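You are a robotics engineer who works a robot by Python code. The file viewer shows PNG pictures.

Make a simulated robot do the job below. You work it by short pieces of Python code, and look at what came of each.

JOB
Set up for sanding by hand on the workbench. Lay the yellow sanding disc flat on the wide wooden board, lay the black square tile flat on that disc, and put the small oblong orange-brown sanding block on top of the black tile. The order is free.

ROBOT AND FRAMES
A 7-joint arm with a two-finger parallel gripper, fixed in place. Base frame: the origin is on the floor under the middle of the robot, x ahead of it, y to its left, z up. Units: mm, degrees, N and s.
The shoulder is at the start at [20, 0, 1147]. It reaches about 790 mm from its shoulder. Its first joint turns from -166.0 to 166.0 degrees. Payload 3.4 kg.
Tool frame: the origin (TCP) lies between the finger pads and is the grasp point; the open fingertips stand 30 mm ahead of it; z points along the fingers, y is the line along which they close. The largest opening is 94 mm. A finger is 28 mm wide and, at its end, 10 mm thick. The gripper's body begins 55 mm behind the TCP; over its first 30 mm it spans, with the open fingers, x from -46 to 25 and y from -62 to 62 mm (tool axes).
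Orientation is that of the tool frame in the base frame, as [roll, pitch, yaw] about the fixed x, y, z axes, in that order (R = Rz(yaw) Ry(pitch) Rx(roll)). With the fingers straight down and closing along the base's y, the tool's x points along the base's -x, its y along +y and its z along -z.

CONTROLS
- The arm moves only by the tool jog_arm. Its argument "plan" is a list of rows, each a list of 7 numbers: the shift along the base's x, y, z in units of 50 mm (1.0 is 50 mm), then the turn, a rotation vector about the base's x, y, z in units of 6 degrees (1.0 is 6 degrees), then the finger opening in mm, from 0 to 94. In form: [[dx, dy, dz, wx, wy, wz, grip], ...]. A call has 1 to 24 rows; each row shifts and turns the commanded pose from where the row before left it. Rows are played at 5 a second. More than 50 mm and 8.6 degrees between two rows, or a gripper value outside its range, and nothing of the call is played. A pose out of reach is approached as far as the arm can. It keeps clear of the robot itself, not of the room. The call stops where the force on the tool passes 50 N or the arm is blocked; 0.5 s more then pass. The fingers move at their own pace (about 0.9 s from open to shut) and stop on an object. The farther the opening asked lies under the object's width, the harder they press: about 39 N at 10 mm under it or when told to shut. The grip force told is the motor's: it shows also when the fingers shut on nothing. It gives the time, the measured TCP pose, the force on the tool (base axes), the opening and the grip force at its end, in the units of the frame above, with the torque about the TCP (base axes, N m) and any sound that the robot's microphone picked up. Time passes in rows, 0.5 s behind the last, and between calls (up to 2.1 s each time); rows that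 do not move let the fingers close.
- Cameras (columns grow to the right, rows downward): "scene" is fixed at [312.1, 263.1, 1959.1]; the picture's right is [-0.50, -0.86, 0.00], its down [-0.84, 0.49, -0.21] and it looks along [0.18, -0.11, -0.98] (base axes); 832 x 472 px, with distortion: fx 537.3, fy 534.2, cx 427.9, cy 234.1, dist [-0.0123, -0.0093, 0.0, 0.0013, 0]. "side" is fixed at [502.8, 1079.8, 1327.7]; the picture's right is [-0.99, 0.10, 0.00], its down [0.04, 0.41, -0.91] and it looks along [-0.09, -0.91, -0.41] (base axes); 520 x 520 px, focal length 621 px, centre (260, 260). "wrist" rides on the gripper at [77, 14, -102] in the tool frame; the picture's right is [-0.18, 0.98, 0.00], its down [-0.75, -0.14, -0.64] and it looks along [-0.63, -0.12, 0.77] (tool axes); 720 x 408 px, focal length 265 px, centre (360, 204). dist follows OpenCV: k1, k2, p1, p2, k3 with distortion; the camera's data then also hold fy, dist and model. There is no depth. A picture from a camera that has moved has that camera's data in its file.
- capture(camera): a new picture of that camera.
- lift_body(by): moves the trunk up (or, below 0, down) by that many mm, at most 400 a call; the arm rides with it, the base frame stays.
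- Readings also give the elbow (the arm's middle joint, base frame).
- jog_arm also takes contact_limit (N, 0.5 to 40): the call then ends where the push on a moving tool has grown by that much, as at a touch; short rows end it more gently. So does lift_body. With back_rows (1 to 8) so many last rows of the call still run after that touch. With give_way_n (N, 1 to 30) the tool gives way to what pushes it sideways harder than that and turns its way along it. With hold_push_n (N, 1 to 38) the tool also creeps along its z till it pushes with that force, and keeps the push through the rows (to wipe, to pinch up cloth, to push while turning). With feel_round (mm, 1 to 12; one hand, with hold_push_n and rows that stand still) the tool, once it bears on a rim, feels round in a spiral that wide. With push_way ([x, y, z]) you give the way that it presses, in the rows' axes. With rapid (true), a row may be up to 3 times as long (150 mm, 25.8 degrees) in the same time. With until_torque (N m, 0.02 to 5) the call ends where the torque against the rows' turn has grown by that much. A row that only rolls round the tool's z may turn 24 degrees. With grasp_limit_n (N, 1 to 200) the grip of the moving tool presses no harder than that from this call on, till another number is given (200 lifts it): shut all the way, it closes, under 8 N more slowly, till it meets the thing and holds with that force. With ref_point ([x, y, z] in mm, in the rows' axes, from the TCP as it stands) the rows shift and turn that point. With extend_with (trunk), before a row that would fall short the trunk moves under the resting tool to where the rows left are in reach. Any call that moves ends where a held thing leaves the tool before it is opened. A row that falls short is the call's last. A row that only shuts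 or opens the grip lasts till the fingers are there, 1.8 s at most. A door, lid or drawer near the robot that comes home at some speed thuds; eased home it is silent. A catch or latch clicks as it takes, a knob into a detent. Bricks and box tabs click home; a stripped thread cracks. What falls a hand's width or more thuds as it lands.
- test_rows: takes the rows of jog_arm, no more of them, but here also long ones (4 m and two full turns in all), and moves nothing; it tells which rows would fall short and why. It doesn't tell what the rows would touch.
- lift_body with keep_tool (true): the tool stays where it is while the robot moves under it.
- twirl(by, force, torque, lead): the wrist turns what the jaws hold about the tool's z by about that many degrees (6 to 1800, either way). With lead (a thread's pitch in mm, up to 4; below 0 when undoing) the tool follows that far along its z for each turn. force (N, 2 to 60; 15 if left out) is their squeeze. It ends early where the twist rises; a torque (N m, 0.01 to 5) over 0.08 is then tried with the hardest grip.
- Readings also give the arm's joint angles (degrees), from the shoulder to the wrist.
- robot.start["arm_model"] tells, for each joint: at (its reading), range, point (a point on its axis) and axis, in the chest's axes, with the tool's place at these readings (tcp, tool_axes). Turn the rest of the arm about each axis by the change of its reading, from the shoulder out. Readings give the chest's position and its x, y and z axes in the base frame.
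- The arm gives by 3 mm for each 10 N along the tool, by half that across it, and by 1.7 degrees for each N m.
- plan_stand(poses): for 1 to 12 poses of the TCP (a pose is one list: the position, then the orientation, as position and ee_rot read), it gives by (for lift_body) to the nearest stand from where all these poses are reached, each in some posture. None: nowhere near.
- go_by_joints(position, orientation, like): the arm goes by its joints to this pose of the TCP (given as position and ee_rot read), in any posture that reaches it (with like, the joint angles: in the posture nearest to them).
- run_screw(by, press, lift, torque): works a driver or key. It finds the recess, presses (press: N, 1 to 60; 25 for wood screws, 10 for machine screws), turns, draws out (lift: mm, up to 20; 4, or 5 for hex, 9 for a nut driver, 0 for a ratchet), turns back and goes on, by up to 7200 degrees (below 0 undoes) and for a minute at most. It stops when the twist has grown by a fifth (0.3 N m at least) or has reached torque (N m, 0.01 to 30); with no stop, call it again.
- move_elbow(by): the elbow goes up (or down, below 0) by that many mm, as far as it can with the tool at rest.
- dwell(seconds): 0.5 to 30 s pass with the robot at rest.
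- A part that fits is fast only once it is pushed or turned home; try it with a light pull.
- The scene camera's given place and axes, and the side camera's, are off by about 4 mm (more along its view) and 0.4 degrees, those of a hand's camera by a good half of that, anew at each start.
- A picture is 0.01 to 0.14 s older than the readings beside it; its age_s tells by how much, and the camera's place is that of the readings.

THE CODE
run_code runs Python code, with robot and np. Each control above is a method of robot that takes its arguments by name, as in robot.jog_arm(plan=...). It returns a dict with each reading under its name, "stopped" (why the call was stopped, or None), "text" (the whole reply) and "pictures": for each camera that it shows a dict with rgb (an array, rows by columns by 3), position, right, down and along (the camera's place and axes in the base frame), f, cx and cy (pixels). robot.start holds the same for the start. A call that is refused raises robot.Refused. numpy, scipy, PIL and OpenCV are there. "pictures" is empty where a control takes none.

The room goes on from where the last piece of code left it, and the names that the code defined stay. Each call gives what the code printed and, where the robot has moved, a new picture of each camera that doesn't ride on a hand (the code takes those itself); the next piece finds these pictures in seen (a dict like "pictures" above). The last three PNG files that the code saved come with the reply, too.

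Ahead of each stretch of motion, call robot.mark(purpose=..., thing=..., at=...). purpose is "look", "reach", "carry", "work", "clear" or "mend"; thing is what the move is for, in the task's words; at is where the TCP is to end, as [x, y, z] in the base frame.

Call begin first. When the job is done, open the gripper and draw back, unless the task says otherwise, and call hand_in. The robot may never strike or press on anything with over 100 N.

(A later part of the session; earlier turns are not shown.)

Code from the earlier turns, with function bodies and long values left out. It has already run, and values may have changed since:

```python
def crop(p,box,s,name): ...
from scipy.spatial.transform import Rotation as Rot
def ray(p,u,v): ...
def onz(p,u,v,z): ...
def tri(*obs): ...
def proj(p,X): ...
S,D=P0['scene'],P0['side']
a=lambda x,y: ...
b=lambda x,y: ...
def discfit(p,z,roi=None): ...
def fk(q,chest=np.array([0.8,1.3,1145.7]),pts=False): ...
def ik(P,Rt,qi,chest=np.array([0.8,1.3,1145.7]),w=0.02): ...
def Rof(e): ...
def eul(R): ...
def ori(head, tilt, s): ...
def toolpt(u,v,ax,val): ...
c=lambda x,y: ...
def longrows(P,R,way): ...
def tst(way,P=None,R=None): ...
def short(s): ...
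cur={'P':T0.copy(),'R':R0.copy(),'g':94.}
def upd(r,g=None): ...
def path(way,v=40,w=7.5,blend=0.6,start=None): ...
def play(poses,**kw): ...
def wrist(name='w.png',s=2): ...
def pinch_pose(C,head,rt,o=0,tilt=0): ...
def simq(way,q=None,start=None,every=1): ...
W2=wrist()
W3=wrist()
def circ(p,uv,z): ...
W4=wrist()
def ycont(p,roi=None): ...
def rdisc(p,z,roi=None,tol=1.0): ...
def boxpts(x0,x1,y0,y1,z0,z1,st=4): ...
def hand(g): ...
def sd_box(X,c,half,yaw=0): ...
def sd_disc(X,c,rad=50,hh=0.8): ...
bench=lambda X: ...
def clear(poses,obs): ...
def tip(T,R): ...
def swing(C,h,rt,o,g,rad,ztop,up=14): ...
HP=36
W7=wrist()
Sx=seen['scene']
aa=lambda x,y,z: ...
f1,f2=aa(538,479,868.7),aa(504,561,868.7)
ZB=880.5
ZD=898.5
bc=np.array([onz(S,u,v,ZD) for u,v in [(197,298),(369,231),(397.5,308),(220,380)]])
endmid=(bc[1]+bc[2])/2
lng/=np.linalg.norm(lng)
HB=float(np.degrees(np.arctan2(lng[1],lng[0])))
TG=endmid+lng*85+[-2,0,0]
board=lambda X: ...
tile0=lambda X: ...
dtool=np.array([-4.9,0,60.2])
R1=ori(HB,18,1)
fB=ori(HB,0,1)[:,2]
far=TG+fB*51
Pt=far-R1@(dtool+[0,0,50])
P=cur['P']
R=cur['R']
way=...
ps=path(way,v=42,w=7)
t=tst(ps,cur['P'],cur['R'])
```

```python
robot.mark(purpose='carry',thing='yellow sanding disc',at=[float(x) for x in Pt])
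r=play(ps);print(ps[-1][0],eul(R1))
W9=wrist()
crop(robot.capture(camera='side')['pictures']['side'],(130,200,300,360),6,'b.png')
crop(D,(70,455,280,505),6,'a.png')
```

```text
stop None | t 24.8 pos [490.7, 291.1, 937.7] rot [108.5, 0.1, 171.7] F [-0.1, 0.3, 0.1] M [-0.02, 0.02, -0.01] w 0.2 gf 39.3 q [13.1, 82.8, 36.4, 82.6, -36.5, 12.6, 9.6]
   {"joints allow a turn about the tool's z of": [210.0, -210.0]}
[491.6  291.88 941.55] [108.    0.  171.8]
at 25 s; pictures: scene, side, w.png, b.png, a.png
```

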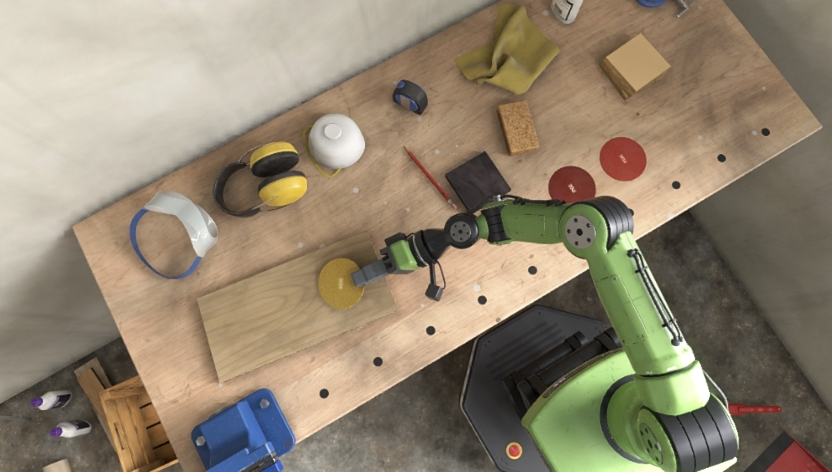

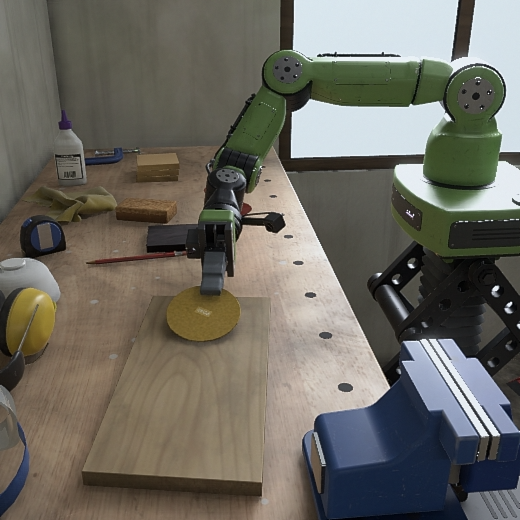

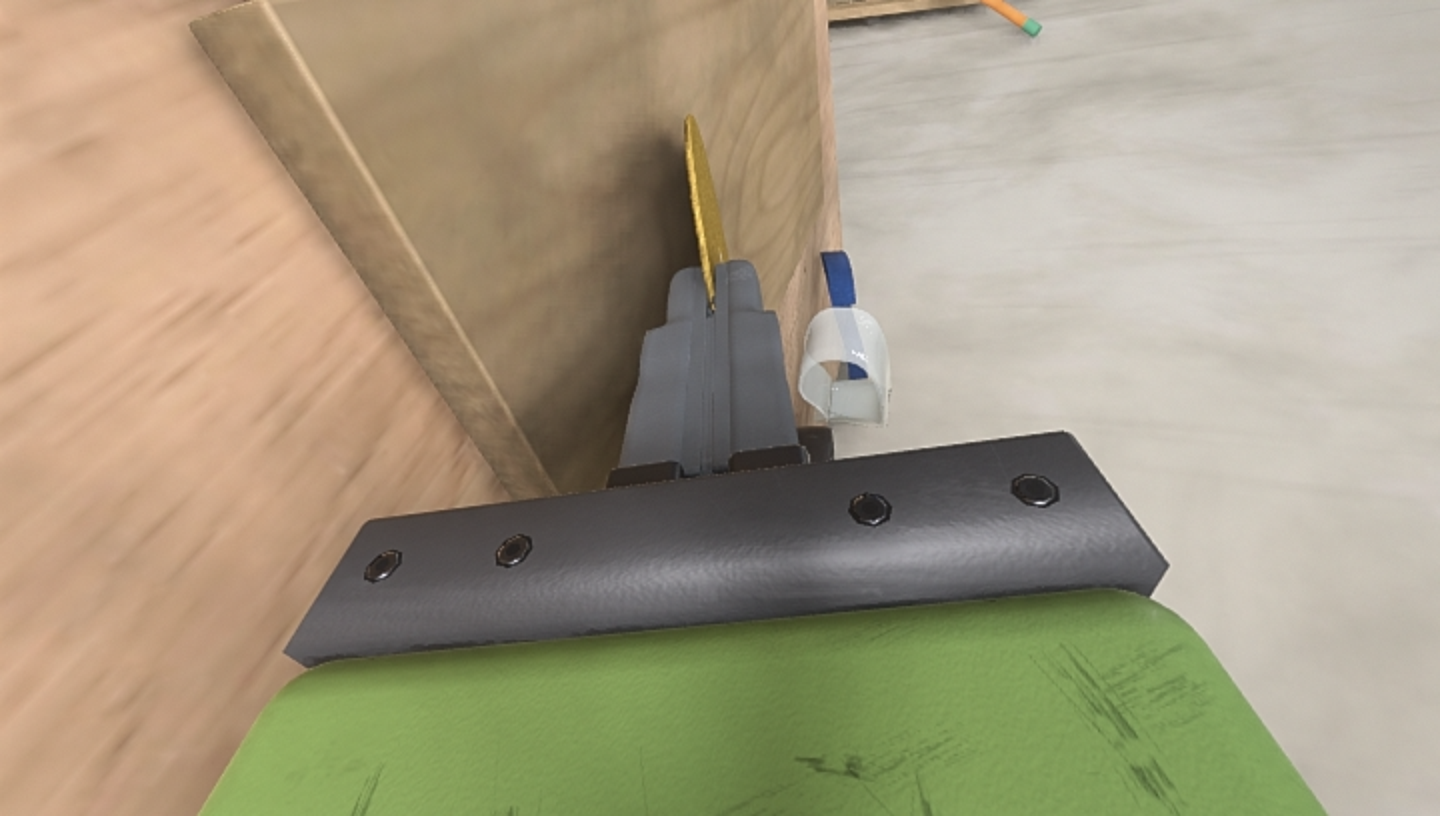

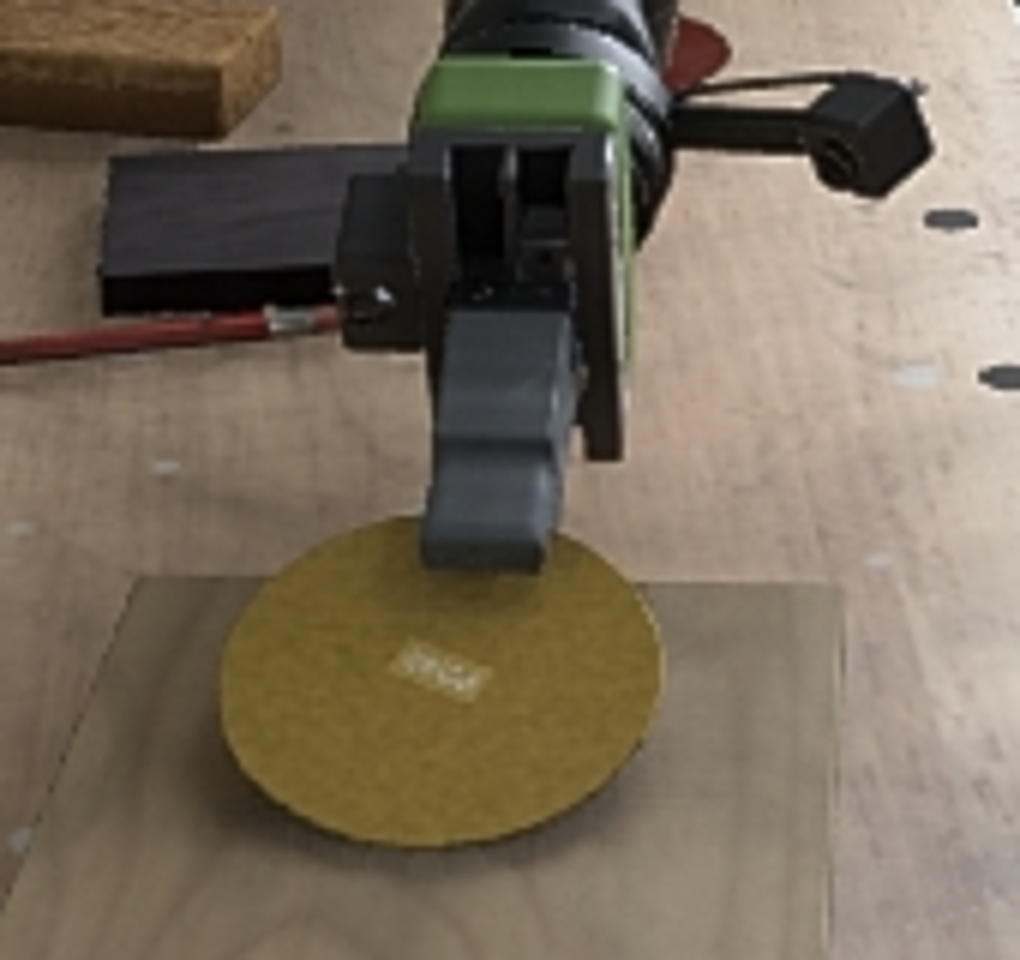

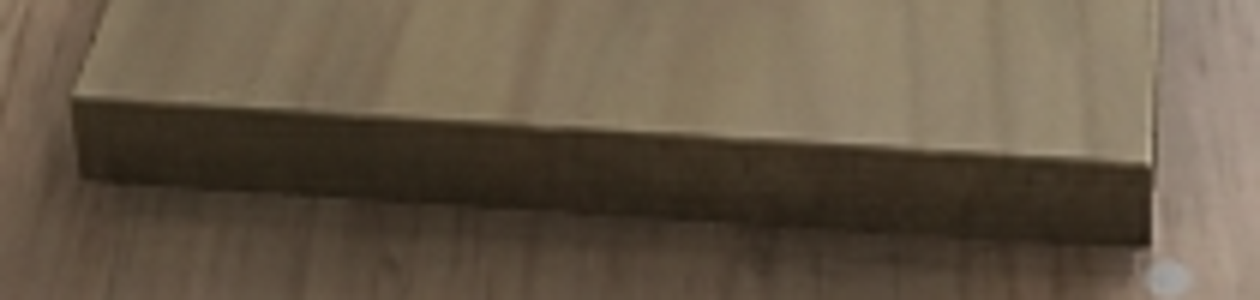

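```python
for (u,v0,v1) in ((70+76/6,455+97/6,455+179/6),(70+1150/6,455+165/6,455+245/6)):
    B=onz(D,u,v1,ZB);o,d=ray(D,u,v0);print('board thickness',(o+d*(B[1]-o[1])/d[1])[2]-ZB)
r=play([(cur['P']+[0,0,-1.2*k],cur['R'],0) for k in range(1,7)],contact_limit=1.5)
print('far rim',cur['P']+cur['R']@(dtool+[0,-0.7,50]))
W10=wrist()
crop(robot.capture(camera='side')['pictures']['side'],(130,200,300,360),6,'b.png')
```

```text
board thickness 17.02180680869526
board thickness 16.594713598483168
stop stopped in row 6: the force on the tool changed by as much as was asked; the commanded pose now lies on the row's line, as far along as the tool got | t 26.6 pos [491.9, 292.5, 934.4] rot [108.4, 0.1, 171.7] F [-1.0, 0.9, 0.4] M [0.03, 0.02, 0.01] w 0.2 gf 38.9 q [12.8, 83.3, 36.3, 82.2, -36.6, 12.6, 9.4]
   {"joints allow a turn about the tool's z of": [210.0, -210.0], 'stopped in row 6': "the force on the tool changed by as much as was asked; the commanded pose now lies on the row's line, as far along as the tool got"}
far rim [511.87 395.04 898.96]
at 27 s; pictures: scene, side, w.png, b.png
```

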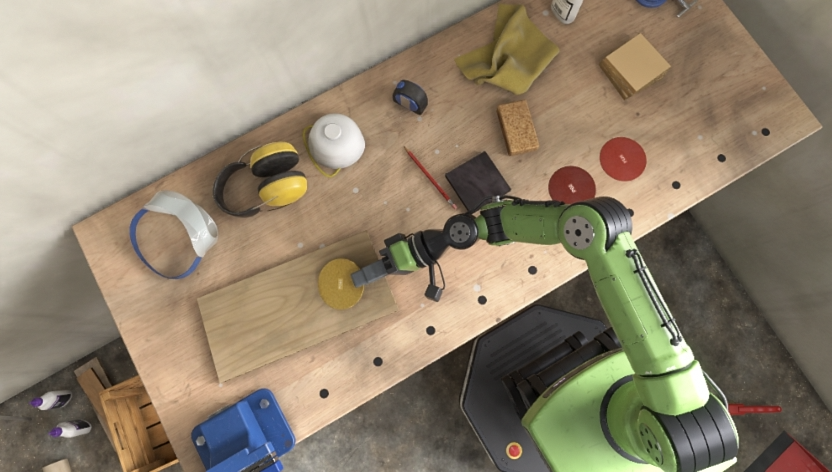

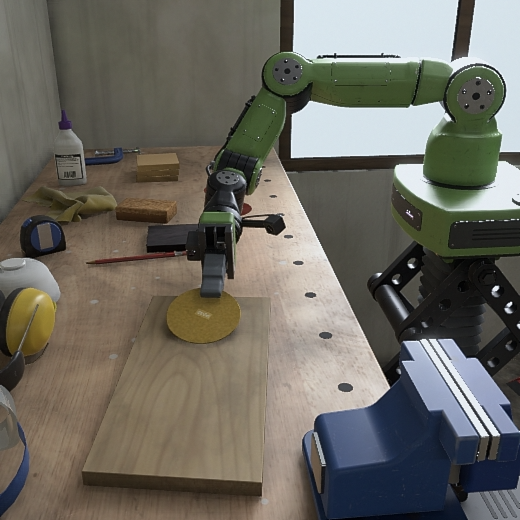

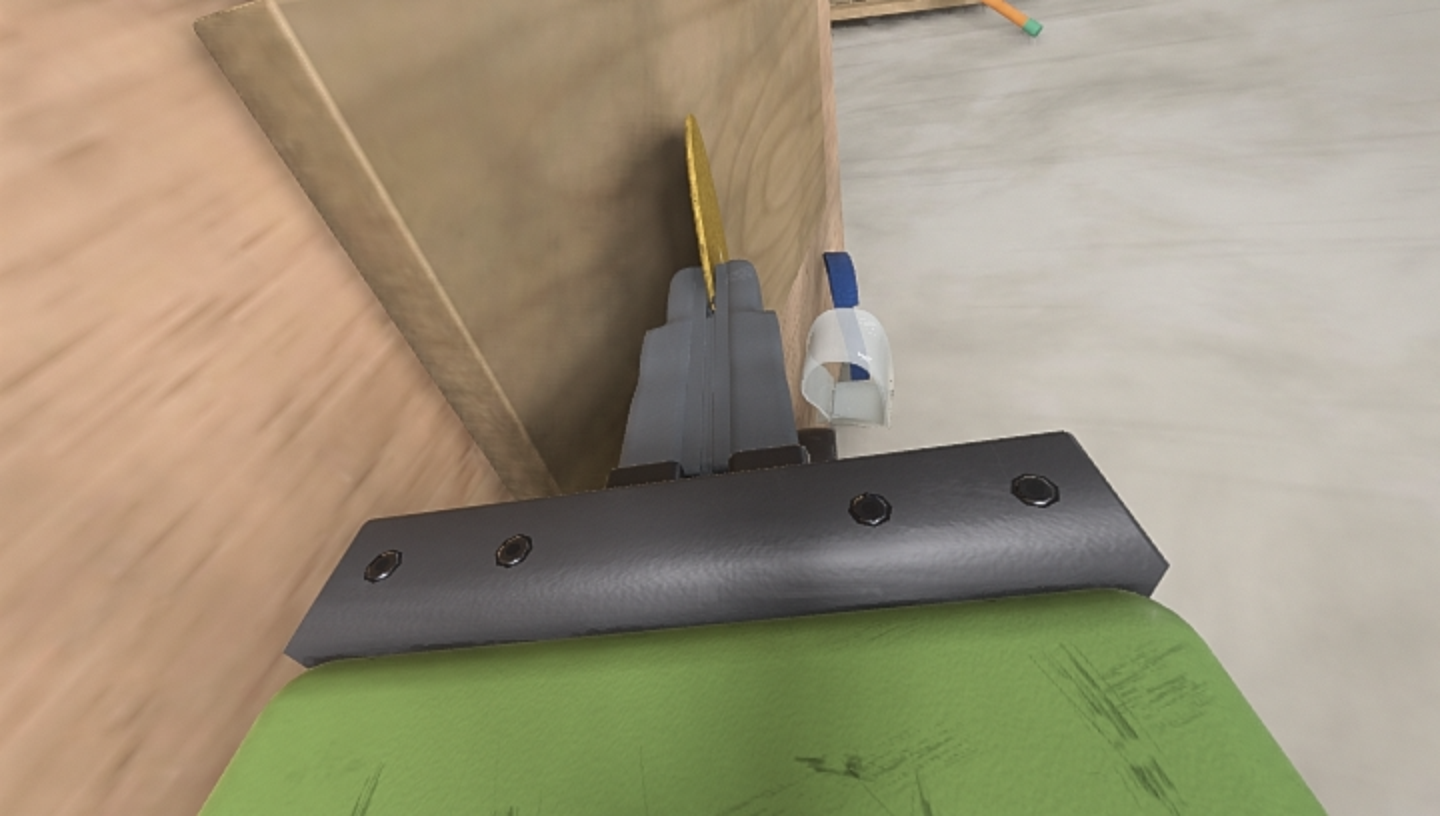

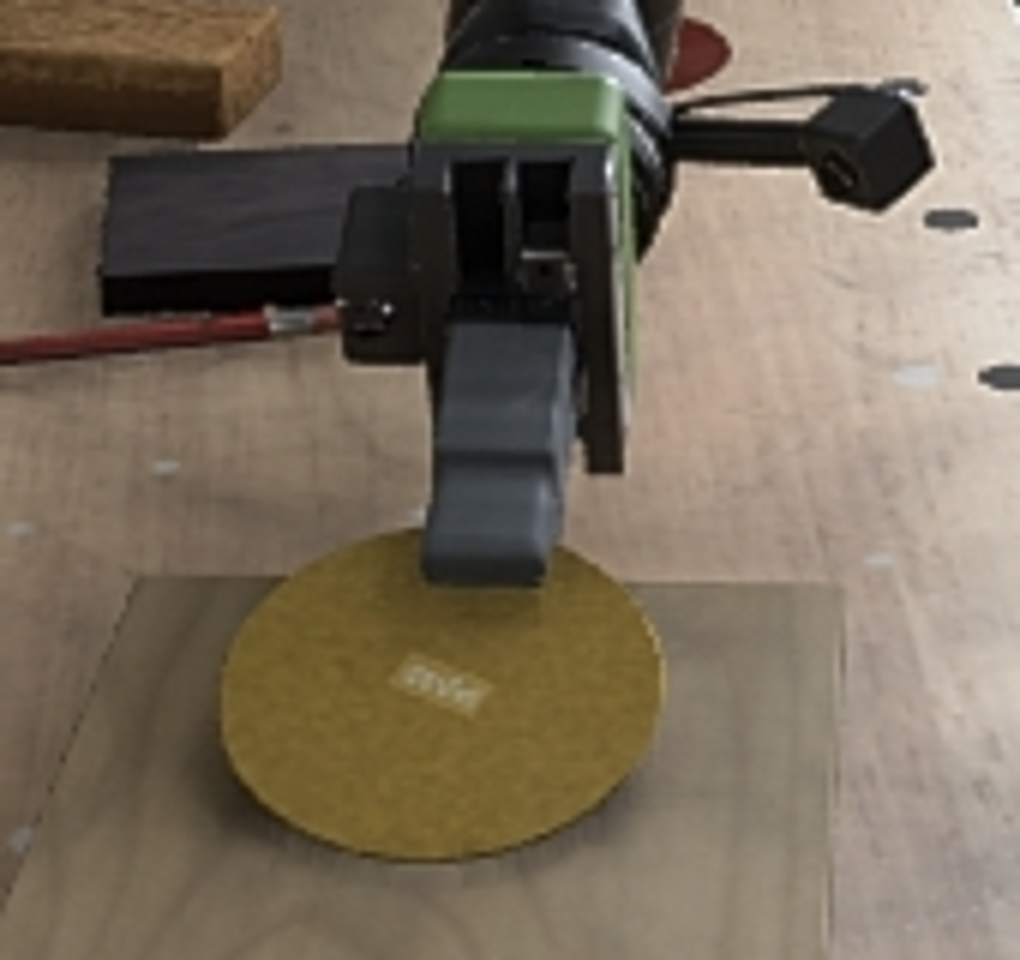

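```python
ZD=898.3
farD=cur['P']+cur['R']@(dtool+[0,-0.7,50]);farD[2]=ZD
lB=ori(HB,0,1)[:,0]
def ramp_pose(far,off,L,tilt,w,depth,zr):
    # the thing's near edge lies 'depth' behind the lower fingertip, zr above the far edge
    R=ori(HB,tilt,1);N=far+lB*off-fB*np.sqrt(L*L-zr*zr)+[0,0,zr]
    return (N-R@[0,-w/2,30-depth],R,w)
robot.mark(purpose='carry',thing='yellow sanding disc',at=[float(x) for x in ramp_pose(farD,4.9,100,45,22,20,24)[0]])
p0=(cur['P'],cur['R'],22)
way=[ramp_pose(farD,4.9,100,31,22,20,22.5),ramp_pose(farD,4.9,100,45,22,20,24)]
ps=[p0]+path(way,v=10,w=6,start=p0,blend=0.4)
clear(ps,{'bench':bench,'board':lambda X:sd_box(X,np.r_[bc.mean(0)[:2],ZD-9],np.array([184,87,9]),HB)})
r=play(ps);print(ps[-1][0],'outer corner',cur['P']+cur['R']@[0,-r['width']/2-10,30])
W11=wrist()
crop(robot.capture(camera='side')['pictures']['side'],(130,200,300,360),6,'b.png')
```

```text
bench [24, 23, 22, 21, 20, 20, 20, 20]
board [7, 6, 5, 4, 3, 3, 2, 2]
stop None | t 29.1 pos [494.0, 299.8, 938.4] rot [134.9, 0.0, 171.7] F [-0.6, 0.5, 0.2] M [0.0, -0.01, 0.01] w 22.2 gf 0.0 q [1.1, 67.1, 31.3, 82.7, -14.9, 18.2, 23.2]
   {"joints allow a turn about the tool's z of": [210.0, -240.0]}
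[493.28 300.35 937.15] outer corner [494.92 306.09 902.28]
at 29 s; pictures: scene, side, w.png, b.png
```

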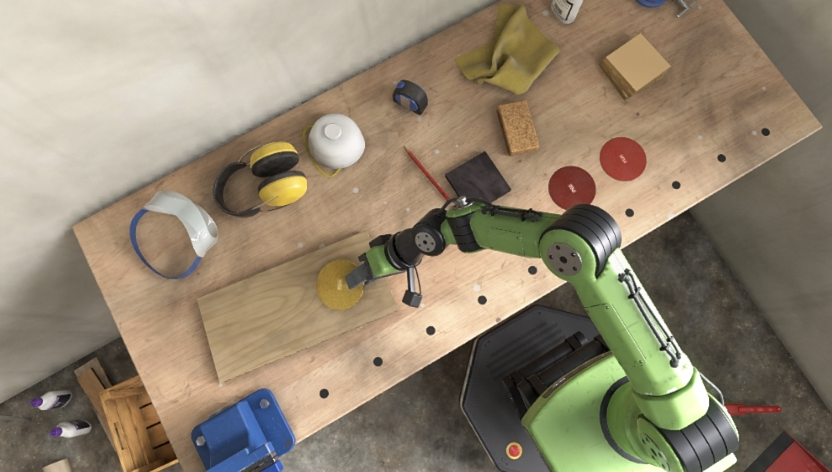

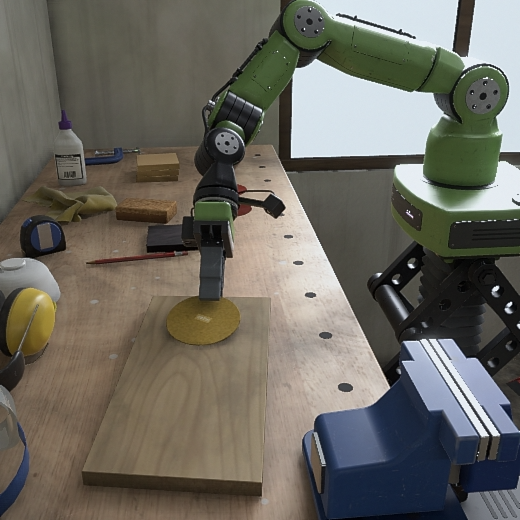

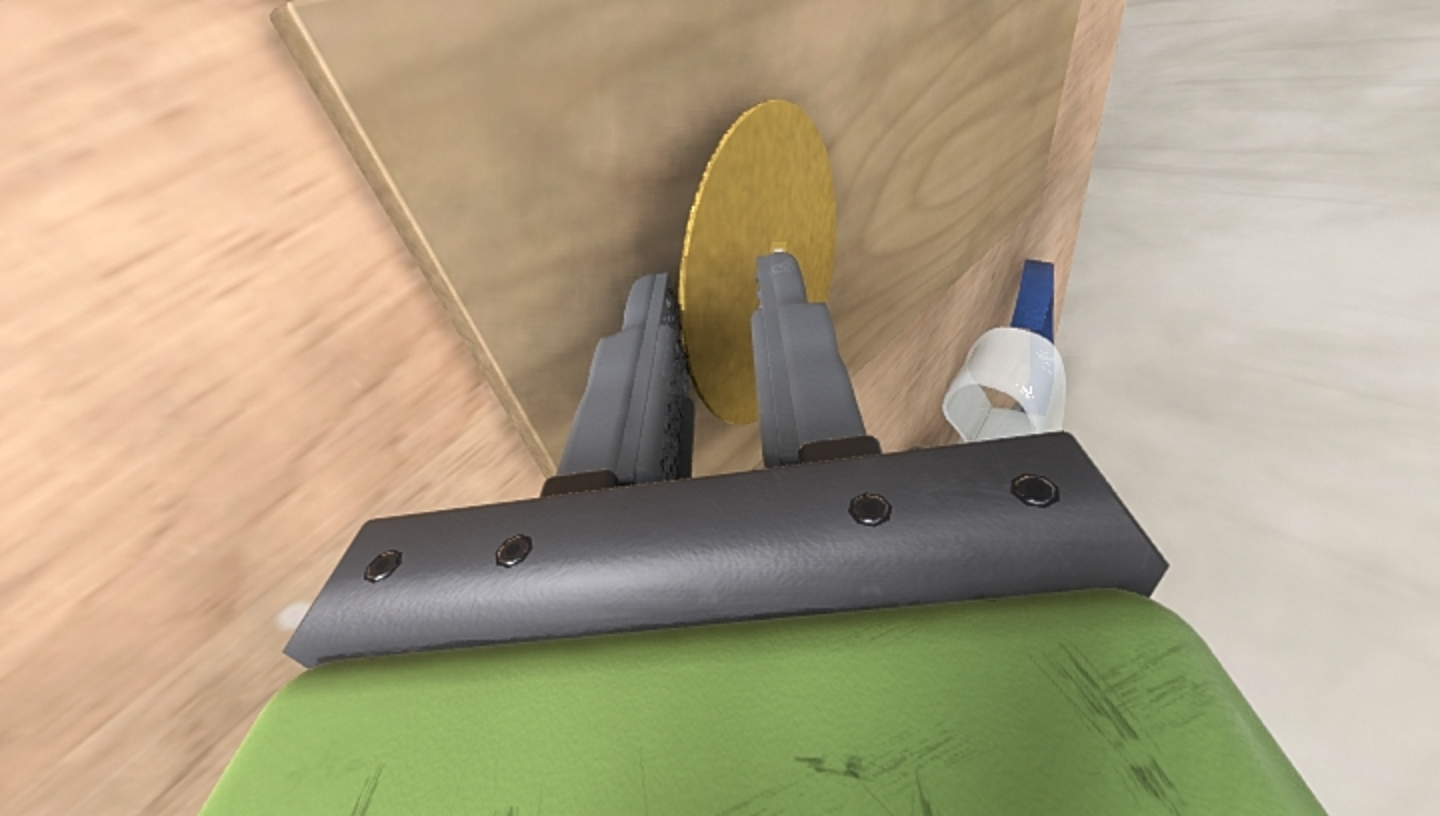

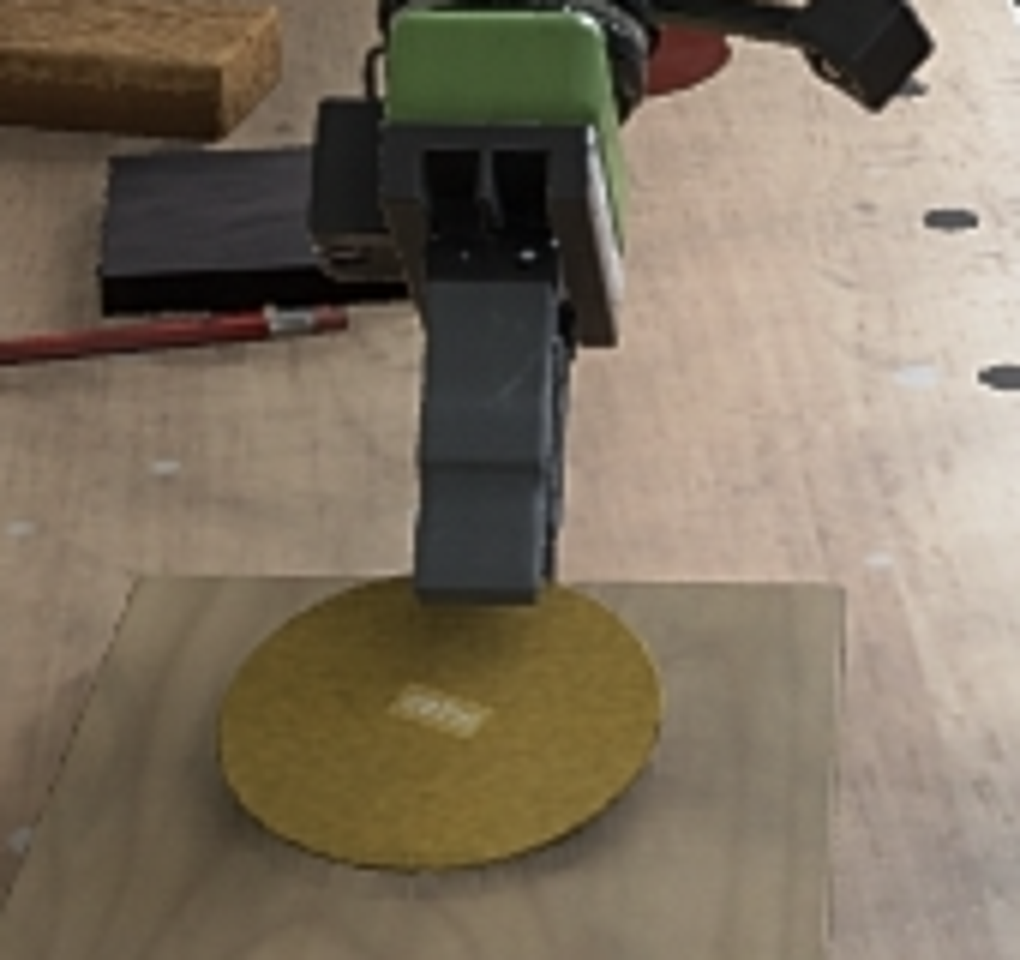

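```python
oc=np.array([0,-21,30.]);O=cur['P']+cur['R']@oc
def ocpose(O,tilt,w):
    R=ori(HB,tilt,1);return (O-R@np.array([0,-w/2-10,30.]),R,w)
way=[ocpose(O-fB*12+[0,0,-1.5],49,22),ocpose(O-fB*32+[0,0,-1],54,22)]
robot.mark(purpose='clear',thing='yellow sanding disc',at=[float(x) for x in way[-1][0]])
r=play(path(way,v=6,w=4,blend=0.4));print('outer corner',cur['P']+cur['R']@oc)
W12=wrist()
crop(robot.capture(camera='side')['pictures']['side'],(130,200,300,360),6,'b.png')
```

```text
stop None | t 30.6 pos [490.6, 273.3, 937.2] rot [144.0, 0.1, 172.2] F [-0.5, 0.0, -0.3] M [-0.03, 0.02, -0.03] w 22.2 gf 0.0 q [-0.9, 62.7, 28.2, 83.8, -9.7, 22.9, 24.3]
   {"joints allow a turn about the tool's z of": [200.0, -240.0]}
outer corner [490.75 273.93 900.59]
at 31 s; pictures: scene, side, w.png, b.png
```

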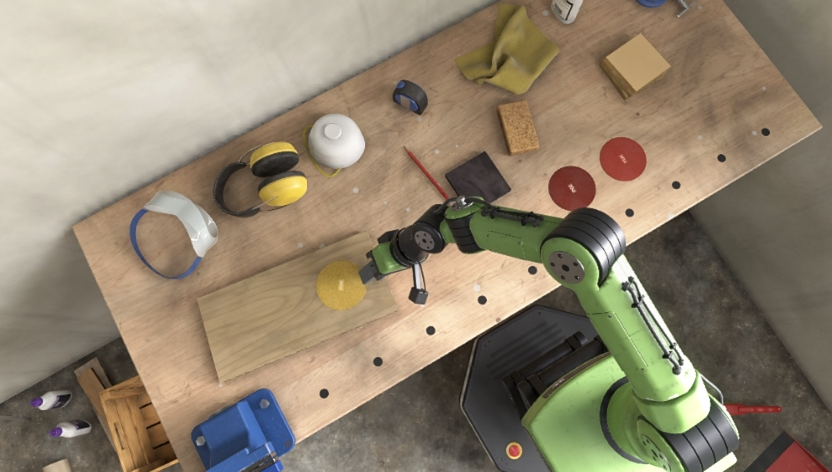

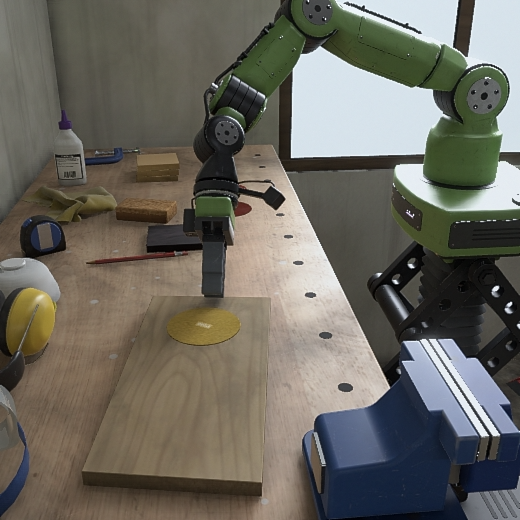

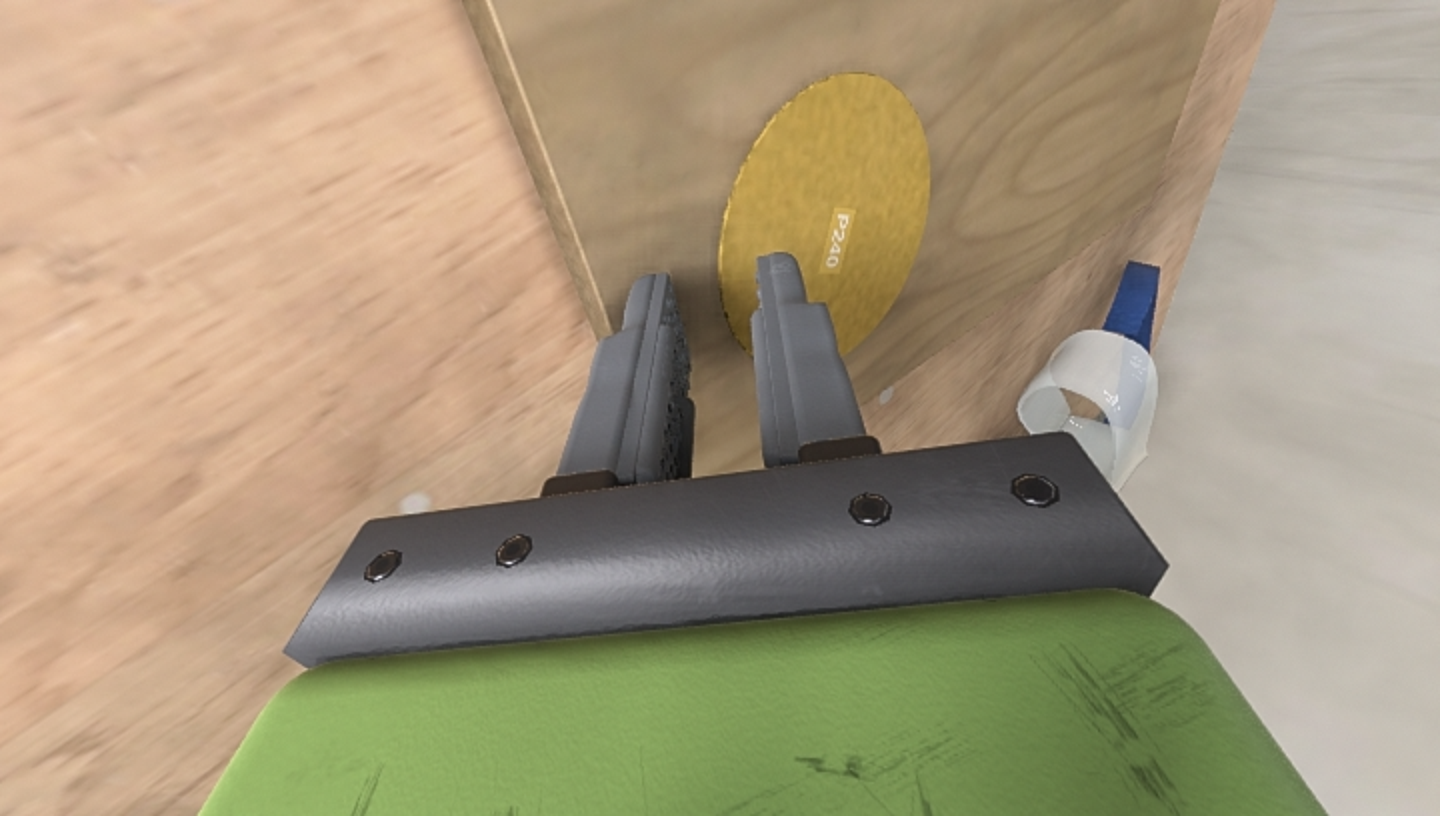

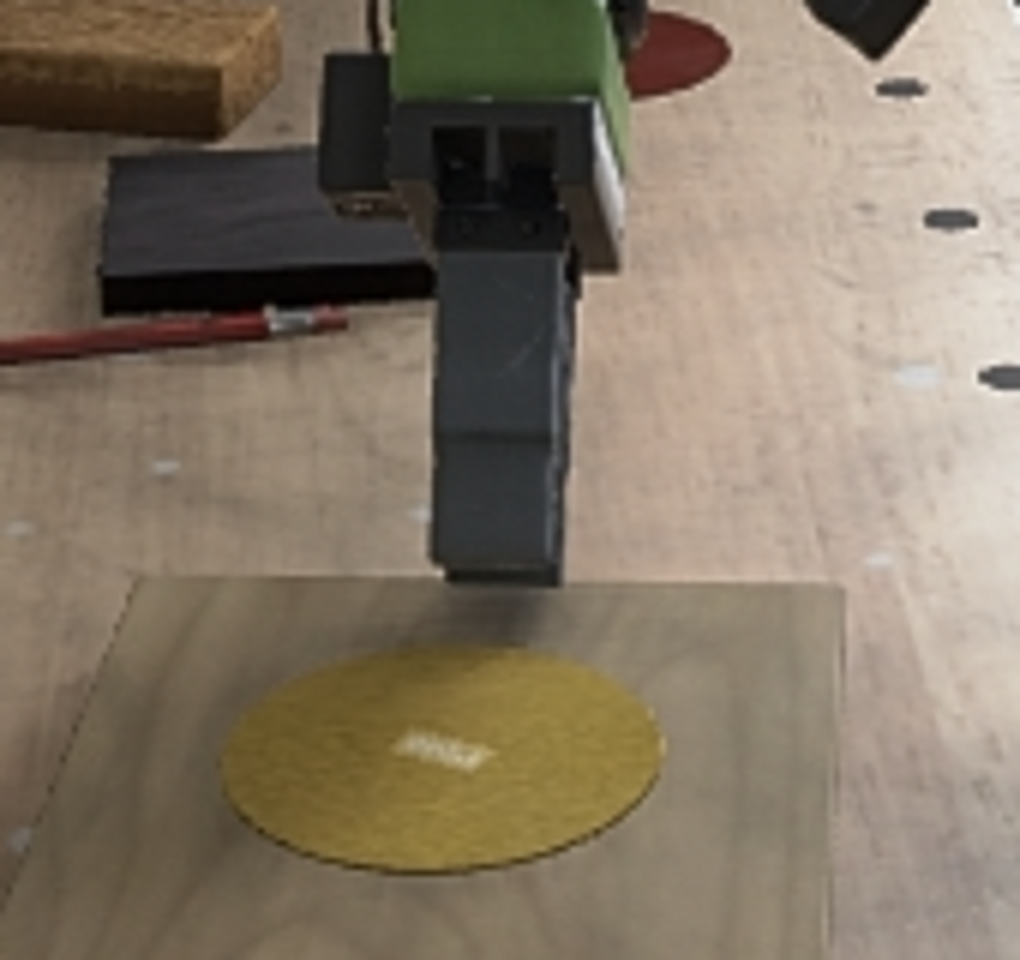

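```python
Sx=seen['scene']
print('disc wrist',rdisc(W12,ZD+1.4-2.3,(330,0,520,200)),'scene',rdisc(Sx,ZD+1.4,(305,250,375,320),2),'side',rdisc(seen['side'],ZD+1.4,(160,300,250,350),2))
h=lambda p,x,y:(p,x/2-.25,y/2-.25)
print('D top',tri(h(W2,1050,297),h(W3,1074,317),h(W4,1150,462)),'D bot',tri(h(W2,1031,276),h(W3,1054,295),h(W4,1124,435)))
print('A top',tri(h(W2,1269,417),h(W3,1300,440),h(W4,1324,541)) ,onz(*h(W3,1300,440),892.5),onz(*h(W3,1074,317),892.5))
print('W4 top pts',onz(*h(W4,1150,462),892.5),onz(*h(W4,1324,541),892.5),'bot',onz(*h(W4,1124,435),878),onz(*h(W3,1054,295),878))
for p,bt,tp in((W3,(1054,295),(1074,317)),(W2,(1031,276),(1050,297)),(W4,(1124,435),(1150,462))):
    B=onz(*h(p,*bt),878);o,d=ray(*h(p,*tp));s=(B[:2]-o[:2])@d[:2]/(d[:2]@d[:2]);print('thick',(o+d*s)[2]-878)
B=onz(*b(612,548),ZB);o,d=ray(*b(612,516));print((o+d*(B[1]-o[1])/d[1])[2]-ZB)
print([onz(*a(*x),895) for x in[(222,381),(380,286),(485,437),(325,535)]])
```

```text
disc wrist (array([504.69, 352.76]), np.float64(100.83217502724666), np.float64(0.7212389380530974)) scene (array([509.04, 348.46]), np.float64(98.65468949579868), np.float64(0.875)) side (array([505.84, 345.  ]), np.float64(98.4643198327304), np.float64(1.0))
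D top (array([414.69,  37.74, 974.74]), [31.4, 29.8, 61.1]) D bot (array([414.32,  37.85, 970.66]), [31.6, 30.0, 61.4])
A top (array([ 337.44,   50.53, 1034.8 ]), [31.9, 26.6, 57.8]) [604.02  54.25 892.5 ] [503.48  52.1  892.5 ]
W4 top pts [504.92 -46.82 892.5 ] [603.71 -44.29 892.5 ] bot [506.2  -47.72 878.  ] [506.1   52.03 878.  ]
thick 11.792679344331077
thick 12.57927405964142
thick 13.559863013136464
12.571554077254518
[array([601.25,  51.72, 895.  ]), array([604.62, -46.58, 895.  ]), array([506.57, -49.85, 895.  ]), array([503.38,  48.66, 895.  ])]
at 31 s; pictures: none, as the robot has not moved
```

```python
DC=np.array([506,348,ZD])
def tile_route(C0,psi0,straight=65,rho=135,psi1=36,end=(297,-124),ds=16):
    pts=[];p=np.array(C0,float);psi=psi0;u=lambda a:-np.array([np.cos(np.radians(a)),np.sin(np.radians(a))])
    pts.append((*p,psi))
    for i in range(straight): p=p+u(psi);pts.append((*p,psi))
    while psi<psi1: psi+=np.degrees(1/rho);p=p+u(psi);pts.append((*p,psi))
    d=np.array(end)-p;n=int(np.linalg.norm(d));print('last leg dir',np.degrees(np.arctan2(-d[1],-d[0])),n)
    for i in range(1,n+1): pts.append((*(p+d*i/n),psi))
    return np.array(pts)
def pusher(t,gap=0,z=915.,g=64):
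    f=np.array([np.cos(np.radians(t[2])),np.sin(np.radians(t[2]))])
    return (np.r_[t[:2]+f*(49.6+14+gap),z],ori(t[2]+90,90,1),g)
RT=tile_route((553.8,1),1.5)
print('to red disc',min(sd_box(np.array([[444.,-165,0]]),np.r_[t[:2],0],np.array([50,50,99]),t[2])[0] for t in RT)-50)
print('to block',min(sd_box(np.array([[569.,-85,0]]),np.r_[t[:2],0],np.array([50,50,99]),t[2])[0] for t in RT))
p0=pusher(RT[0],gap=8)
up=(p0[0]+[0,0,26],p0[1],64)
way=[(cur['P']+[0,-25,22],ori(83,60,1),26),(p0[0]+[-12,30,42],p0[1],64),up]
ps=path(way,v=42,w=7)
pencil=lambda X:sd_box(X,np.array([617,81,885.]),np.array([88,5,5]),7.8)
blk0=lambda X:sd_box(X,np.array([612,-131.5,895.]),np.array([56,32,15]),-18.4)
clear(ps+[p0],{'bench':bench,'board':board,'tile':tile0,'pencil':pencil,'block':blk0})
e=pusher(RT[-1]);Ct=np.r_[RT[-1,:2],887.];P,R=pinch_pose(Ct,36,24,4)
print(tst(way+[p0]+[pusher(t) for t in RT[40::40]]+[e,(e[0]+[0,0,25],e[1],60),(tip(Ct-R[:,2]*58+[0,0,35],ori(36,35,1)),ori(36,35,1),36),(P-R[:,2]*37,R,36),(P,R,36)],cur['P'],cur['R']))
```

```text
last leg dir 39.9767416528295 150
to red disc 22.761847629707773
to block 36.36841956217759
bench [22, 33, 39, 39, 39, 40, 41, 43, 40, 32, 30, 4]
board [4, 19, 40, 50, 67, 91, 118, 148, 179, 199, 203, 200]
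tile [151, 147, 133, 117, 86, 51, 27, 28, 25, 18, 16, 7]
pencil [135, 131, 120, 99, 65, 35, 33, 39, 32, 34, 37, 30]
block [258, 258, 244, 219, 196, 173, 140, 108, 77, 59, 55, 51]
would fall short: row 2, 3, 4 (row 2: the arm is stretched; short by 12.0 mm and 2.0 degrees; another posture of the arm reaches the last pose; with extend_with the robot looks for a place from which the rows are in reach)
at 31 s; pictures: scene, side
```

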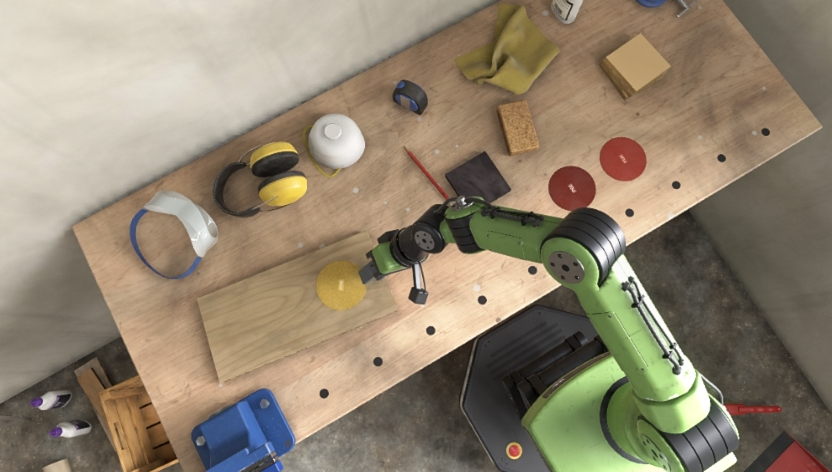

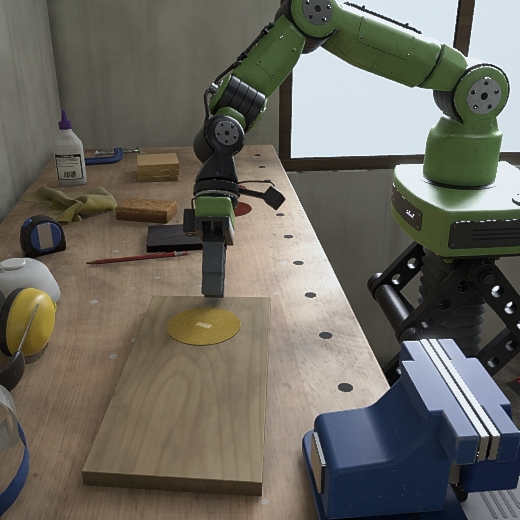

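```python
ZT=893.2
def lean(psi,lam): return ori(psi+90,90,1)@Rot.from_euler('y',-lam,degrees=True).as_matrix()
print(lean(0,14))
def pusher(t,gap=0,lam=14,g=64,e=8.3):
    f=np.array([np.cos(np.radians(t[2])),np.sin(np.radians(t[2]))]);R=lean(t[2],lam)
    return (np.r_[t[:2]+f*(49.6+gap),ZT]-R@[14,0,30-e],R,g)
p0=pusher(RT[0],gap=9)
up=(p0[0]+[0,0,22],p0[1],64)
way=[(cur['P']+[0,-25,22],ori(83,60,1),26),(p0[0]+[-12,30,42],p0[1],64),up]
ps=path(way,v=42,w=7)
clear(ps+[p0],{'bench':bench,'board':board,'tile':tile0,'pencil':pencil,'block':blk0})
e=pusher(RT[-1])
t=tst(way+[p0]+[pusher(t) for t in RT[40::40]]+[e,(e[0]+[0,0,25],e[1],60),(tip(Ct-R[:,2]*58+[0,0,35],ori(36,35,1)),ori(36,35,1),36),(P-R[:,2]*37,R,36),(P,R,36)],cur['P'],cur['R']);print(t)
if t.startswith('every'):
    robot.mark(purpose='reach',thing='black square tile',at=[float(x) for x in p0[0]])
    r=play(ps);print(up[0],eul(up[1]))
    W13=wrist()
    crop(robot.capture(camera='side')['pictures']['side'],(80,160,250,290),6,'b.png')
```

```text
[[-0.97  0.    0.24]
 [ 0.    1.    0.  ]
 [-0.24  0.   -0.97]]
bench [22, 33, 39, 39, 39, 39, 41, 43, 39, 28, 26, 4]
board [4, 19, 40, 50, 69, 93, 120, 150, 180, 198, 202, 199]
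tile [151, 147, 133, 117, 86, 52, 27, 28, 24, 16, 15, 7]
pencil [135, 131, 122, 99, 65, 37, 33, 39, 31, 33, 35, 30]
block [258, 259, 244, 220, 196, 174, 139, 106, 77, 59, 55, 50]
every row is in reach
stop None | t 33.4 pos [620.7, -0.1, 940.1] rot [-179.8, 14.0, -178.8] F [0.1, -0.2, 0.7] M [0.0, 0.02, 0.0] w 64.2 gf 0.2 q [0.0, 67.1, 0.1, 53.5, -0.1, 45.4, -1.3]
   {"joints allow a turn about the tool's z of": [230.0, -220.0]}
[620.71   2.75 939.64] [ 180.    14.  -178.5]
at 33 s; pictures: scene, side, w.png, b.png
```

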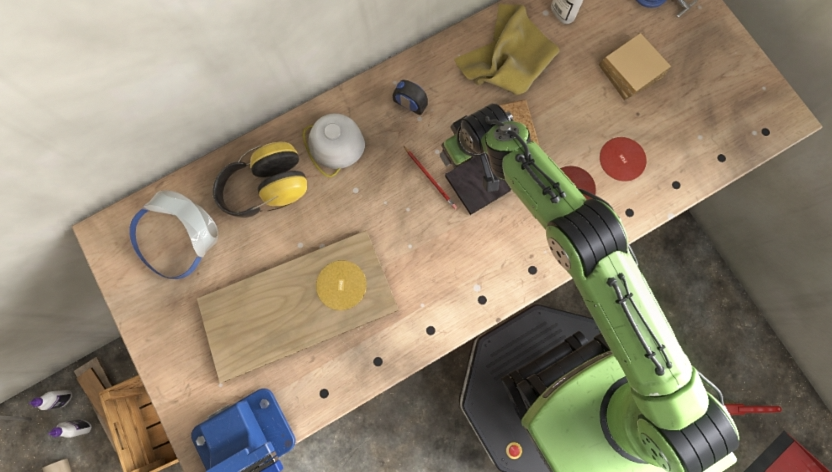

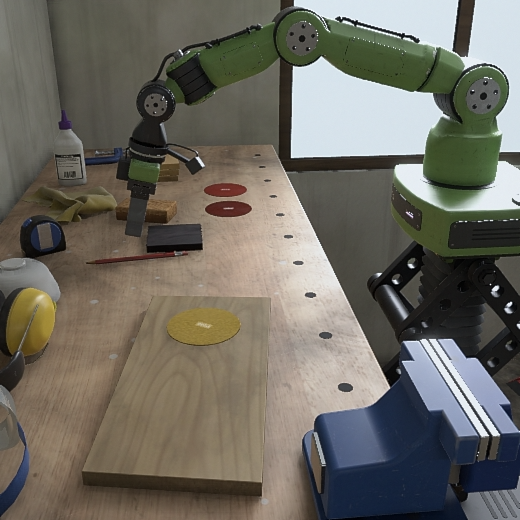

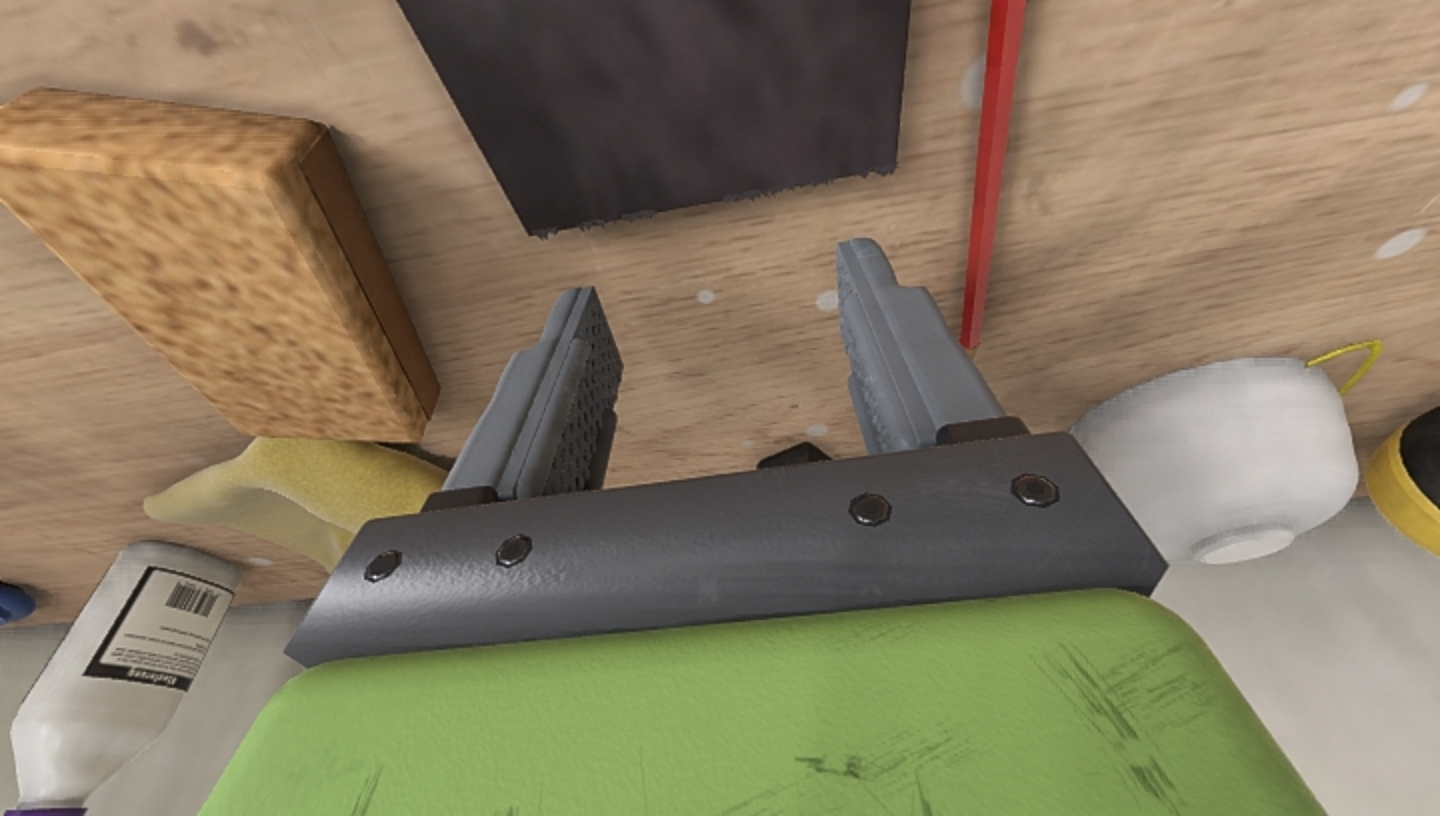

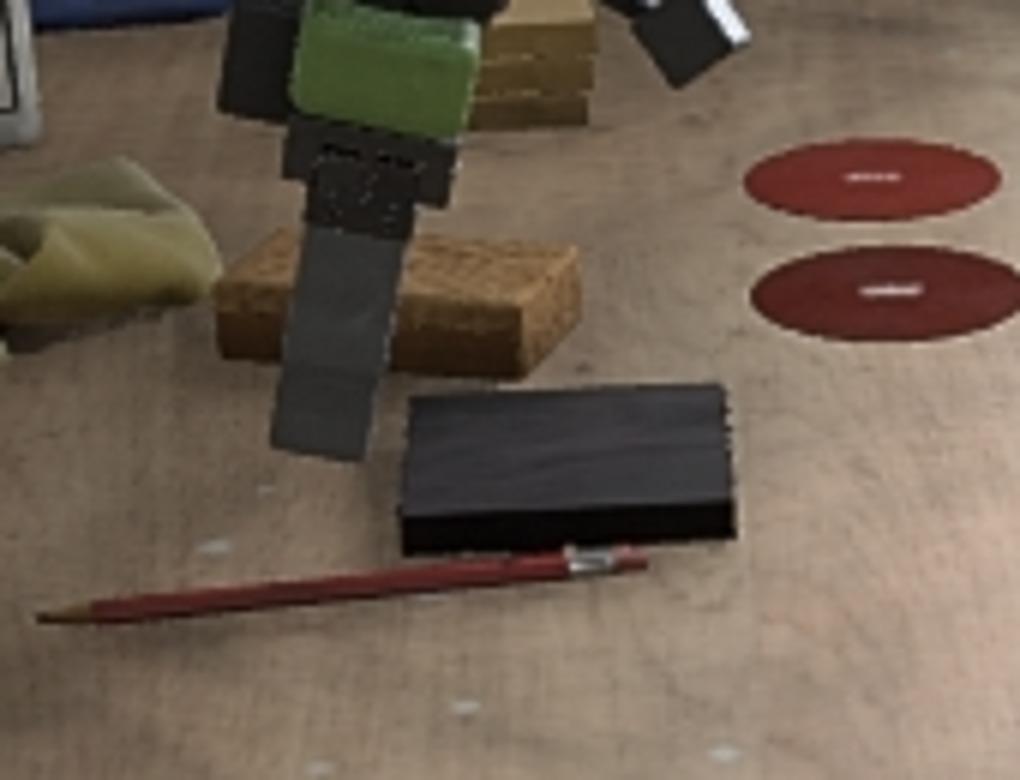

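```python
def wfix(p,R):
    q=dict(p);q['position']=np.array(p['position'])+R@[-1.8,-2.2,-2.3];return q
Wf=wfix(W13,cur['R'])
print(onz(*h(Wf,530,236),ZT),onz(*h(Wf,897,170),ZT))
print('block',[onz(*h(Wf,*x),ZB) for x in[(331,125),(441,390),(40,86)]])
W13f=Wf
def along(RT,s):
    return np.array([np.interp(s,np.arange(len(RT)),RT[:,k]) for k in range(3)])
ps=[(p0[0]+[0,0,dz],p0[1],64) for dz in(15,5)]+[pusher(RT[0],gap=7),pusher(RT[0],gap=1)]
ss=np.cumsum([7,11,15,17,17,16,15,15,15,15,16,17,17,15,11,6])
ps+=[pusher(along(RT,s)) for s in ss]
print(len(ps),ss[-1],len(RT),along(RT,ss[-1]))
t=tst(ps,cur['P'],cur['R']);assert t.startswith('every'),t
robot.mark(purpose='work',thing='black square tile',at=[float(x) for x in pusher(RT[-1])[0]])
r=play(ps);print(ps[-1][0],eul(ps[-1][1]))
W14=wrist()
crop(robot.capture(camera='side')['pictures']['side'],(200,150,370,280),6,'b.png')
crop(robot.capture(camera='scene')['pictures']['scene'],(500,180,660,300),7,'a.png')
```

```text
[604.98 -47.59 893.2 ] [603.67  52.16 893.2 ]
block [array([573.27, -87.92, 880.5 ]), array([ 676.13, -122.03,  880.5 ]), array([ 553.64, -146.75,  880.5 ])]
20 225 298 [352.45 -77.51  36.3 ]
stop None | t 38.5 pos [400.0, -39.6, 916.8] rot [179.7, 14.2, -143.3] F [-0.2, 0.3, -0.2] M [0.0, 0.0, 0.0] w 64.2 gf 0.1 q [9.6, 43.9, -7.3, 121.7, -16.3, 5.3, -48.3]
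   {"joints allow a turn about the tool's z of": [220.0, -120.0]}
[399.14 -43.21 917.64] [-180.    14.  -143.7]
at 38 s; pictures: scene, side, w.png, b.png, a.png
```

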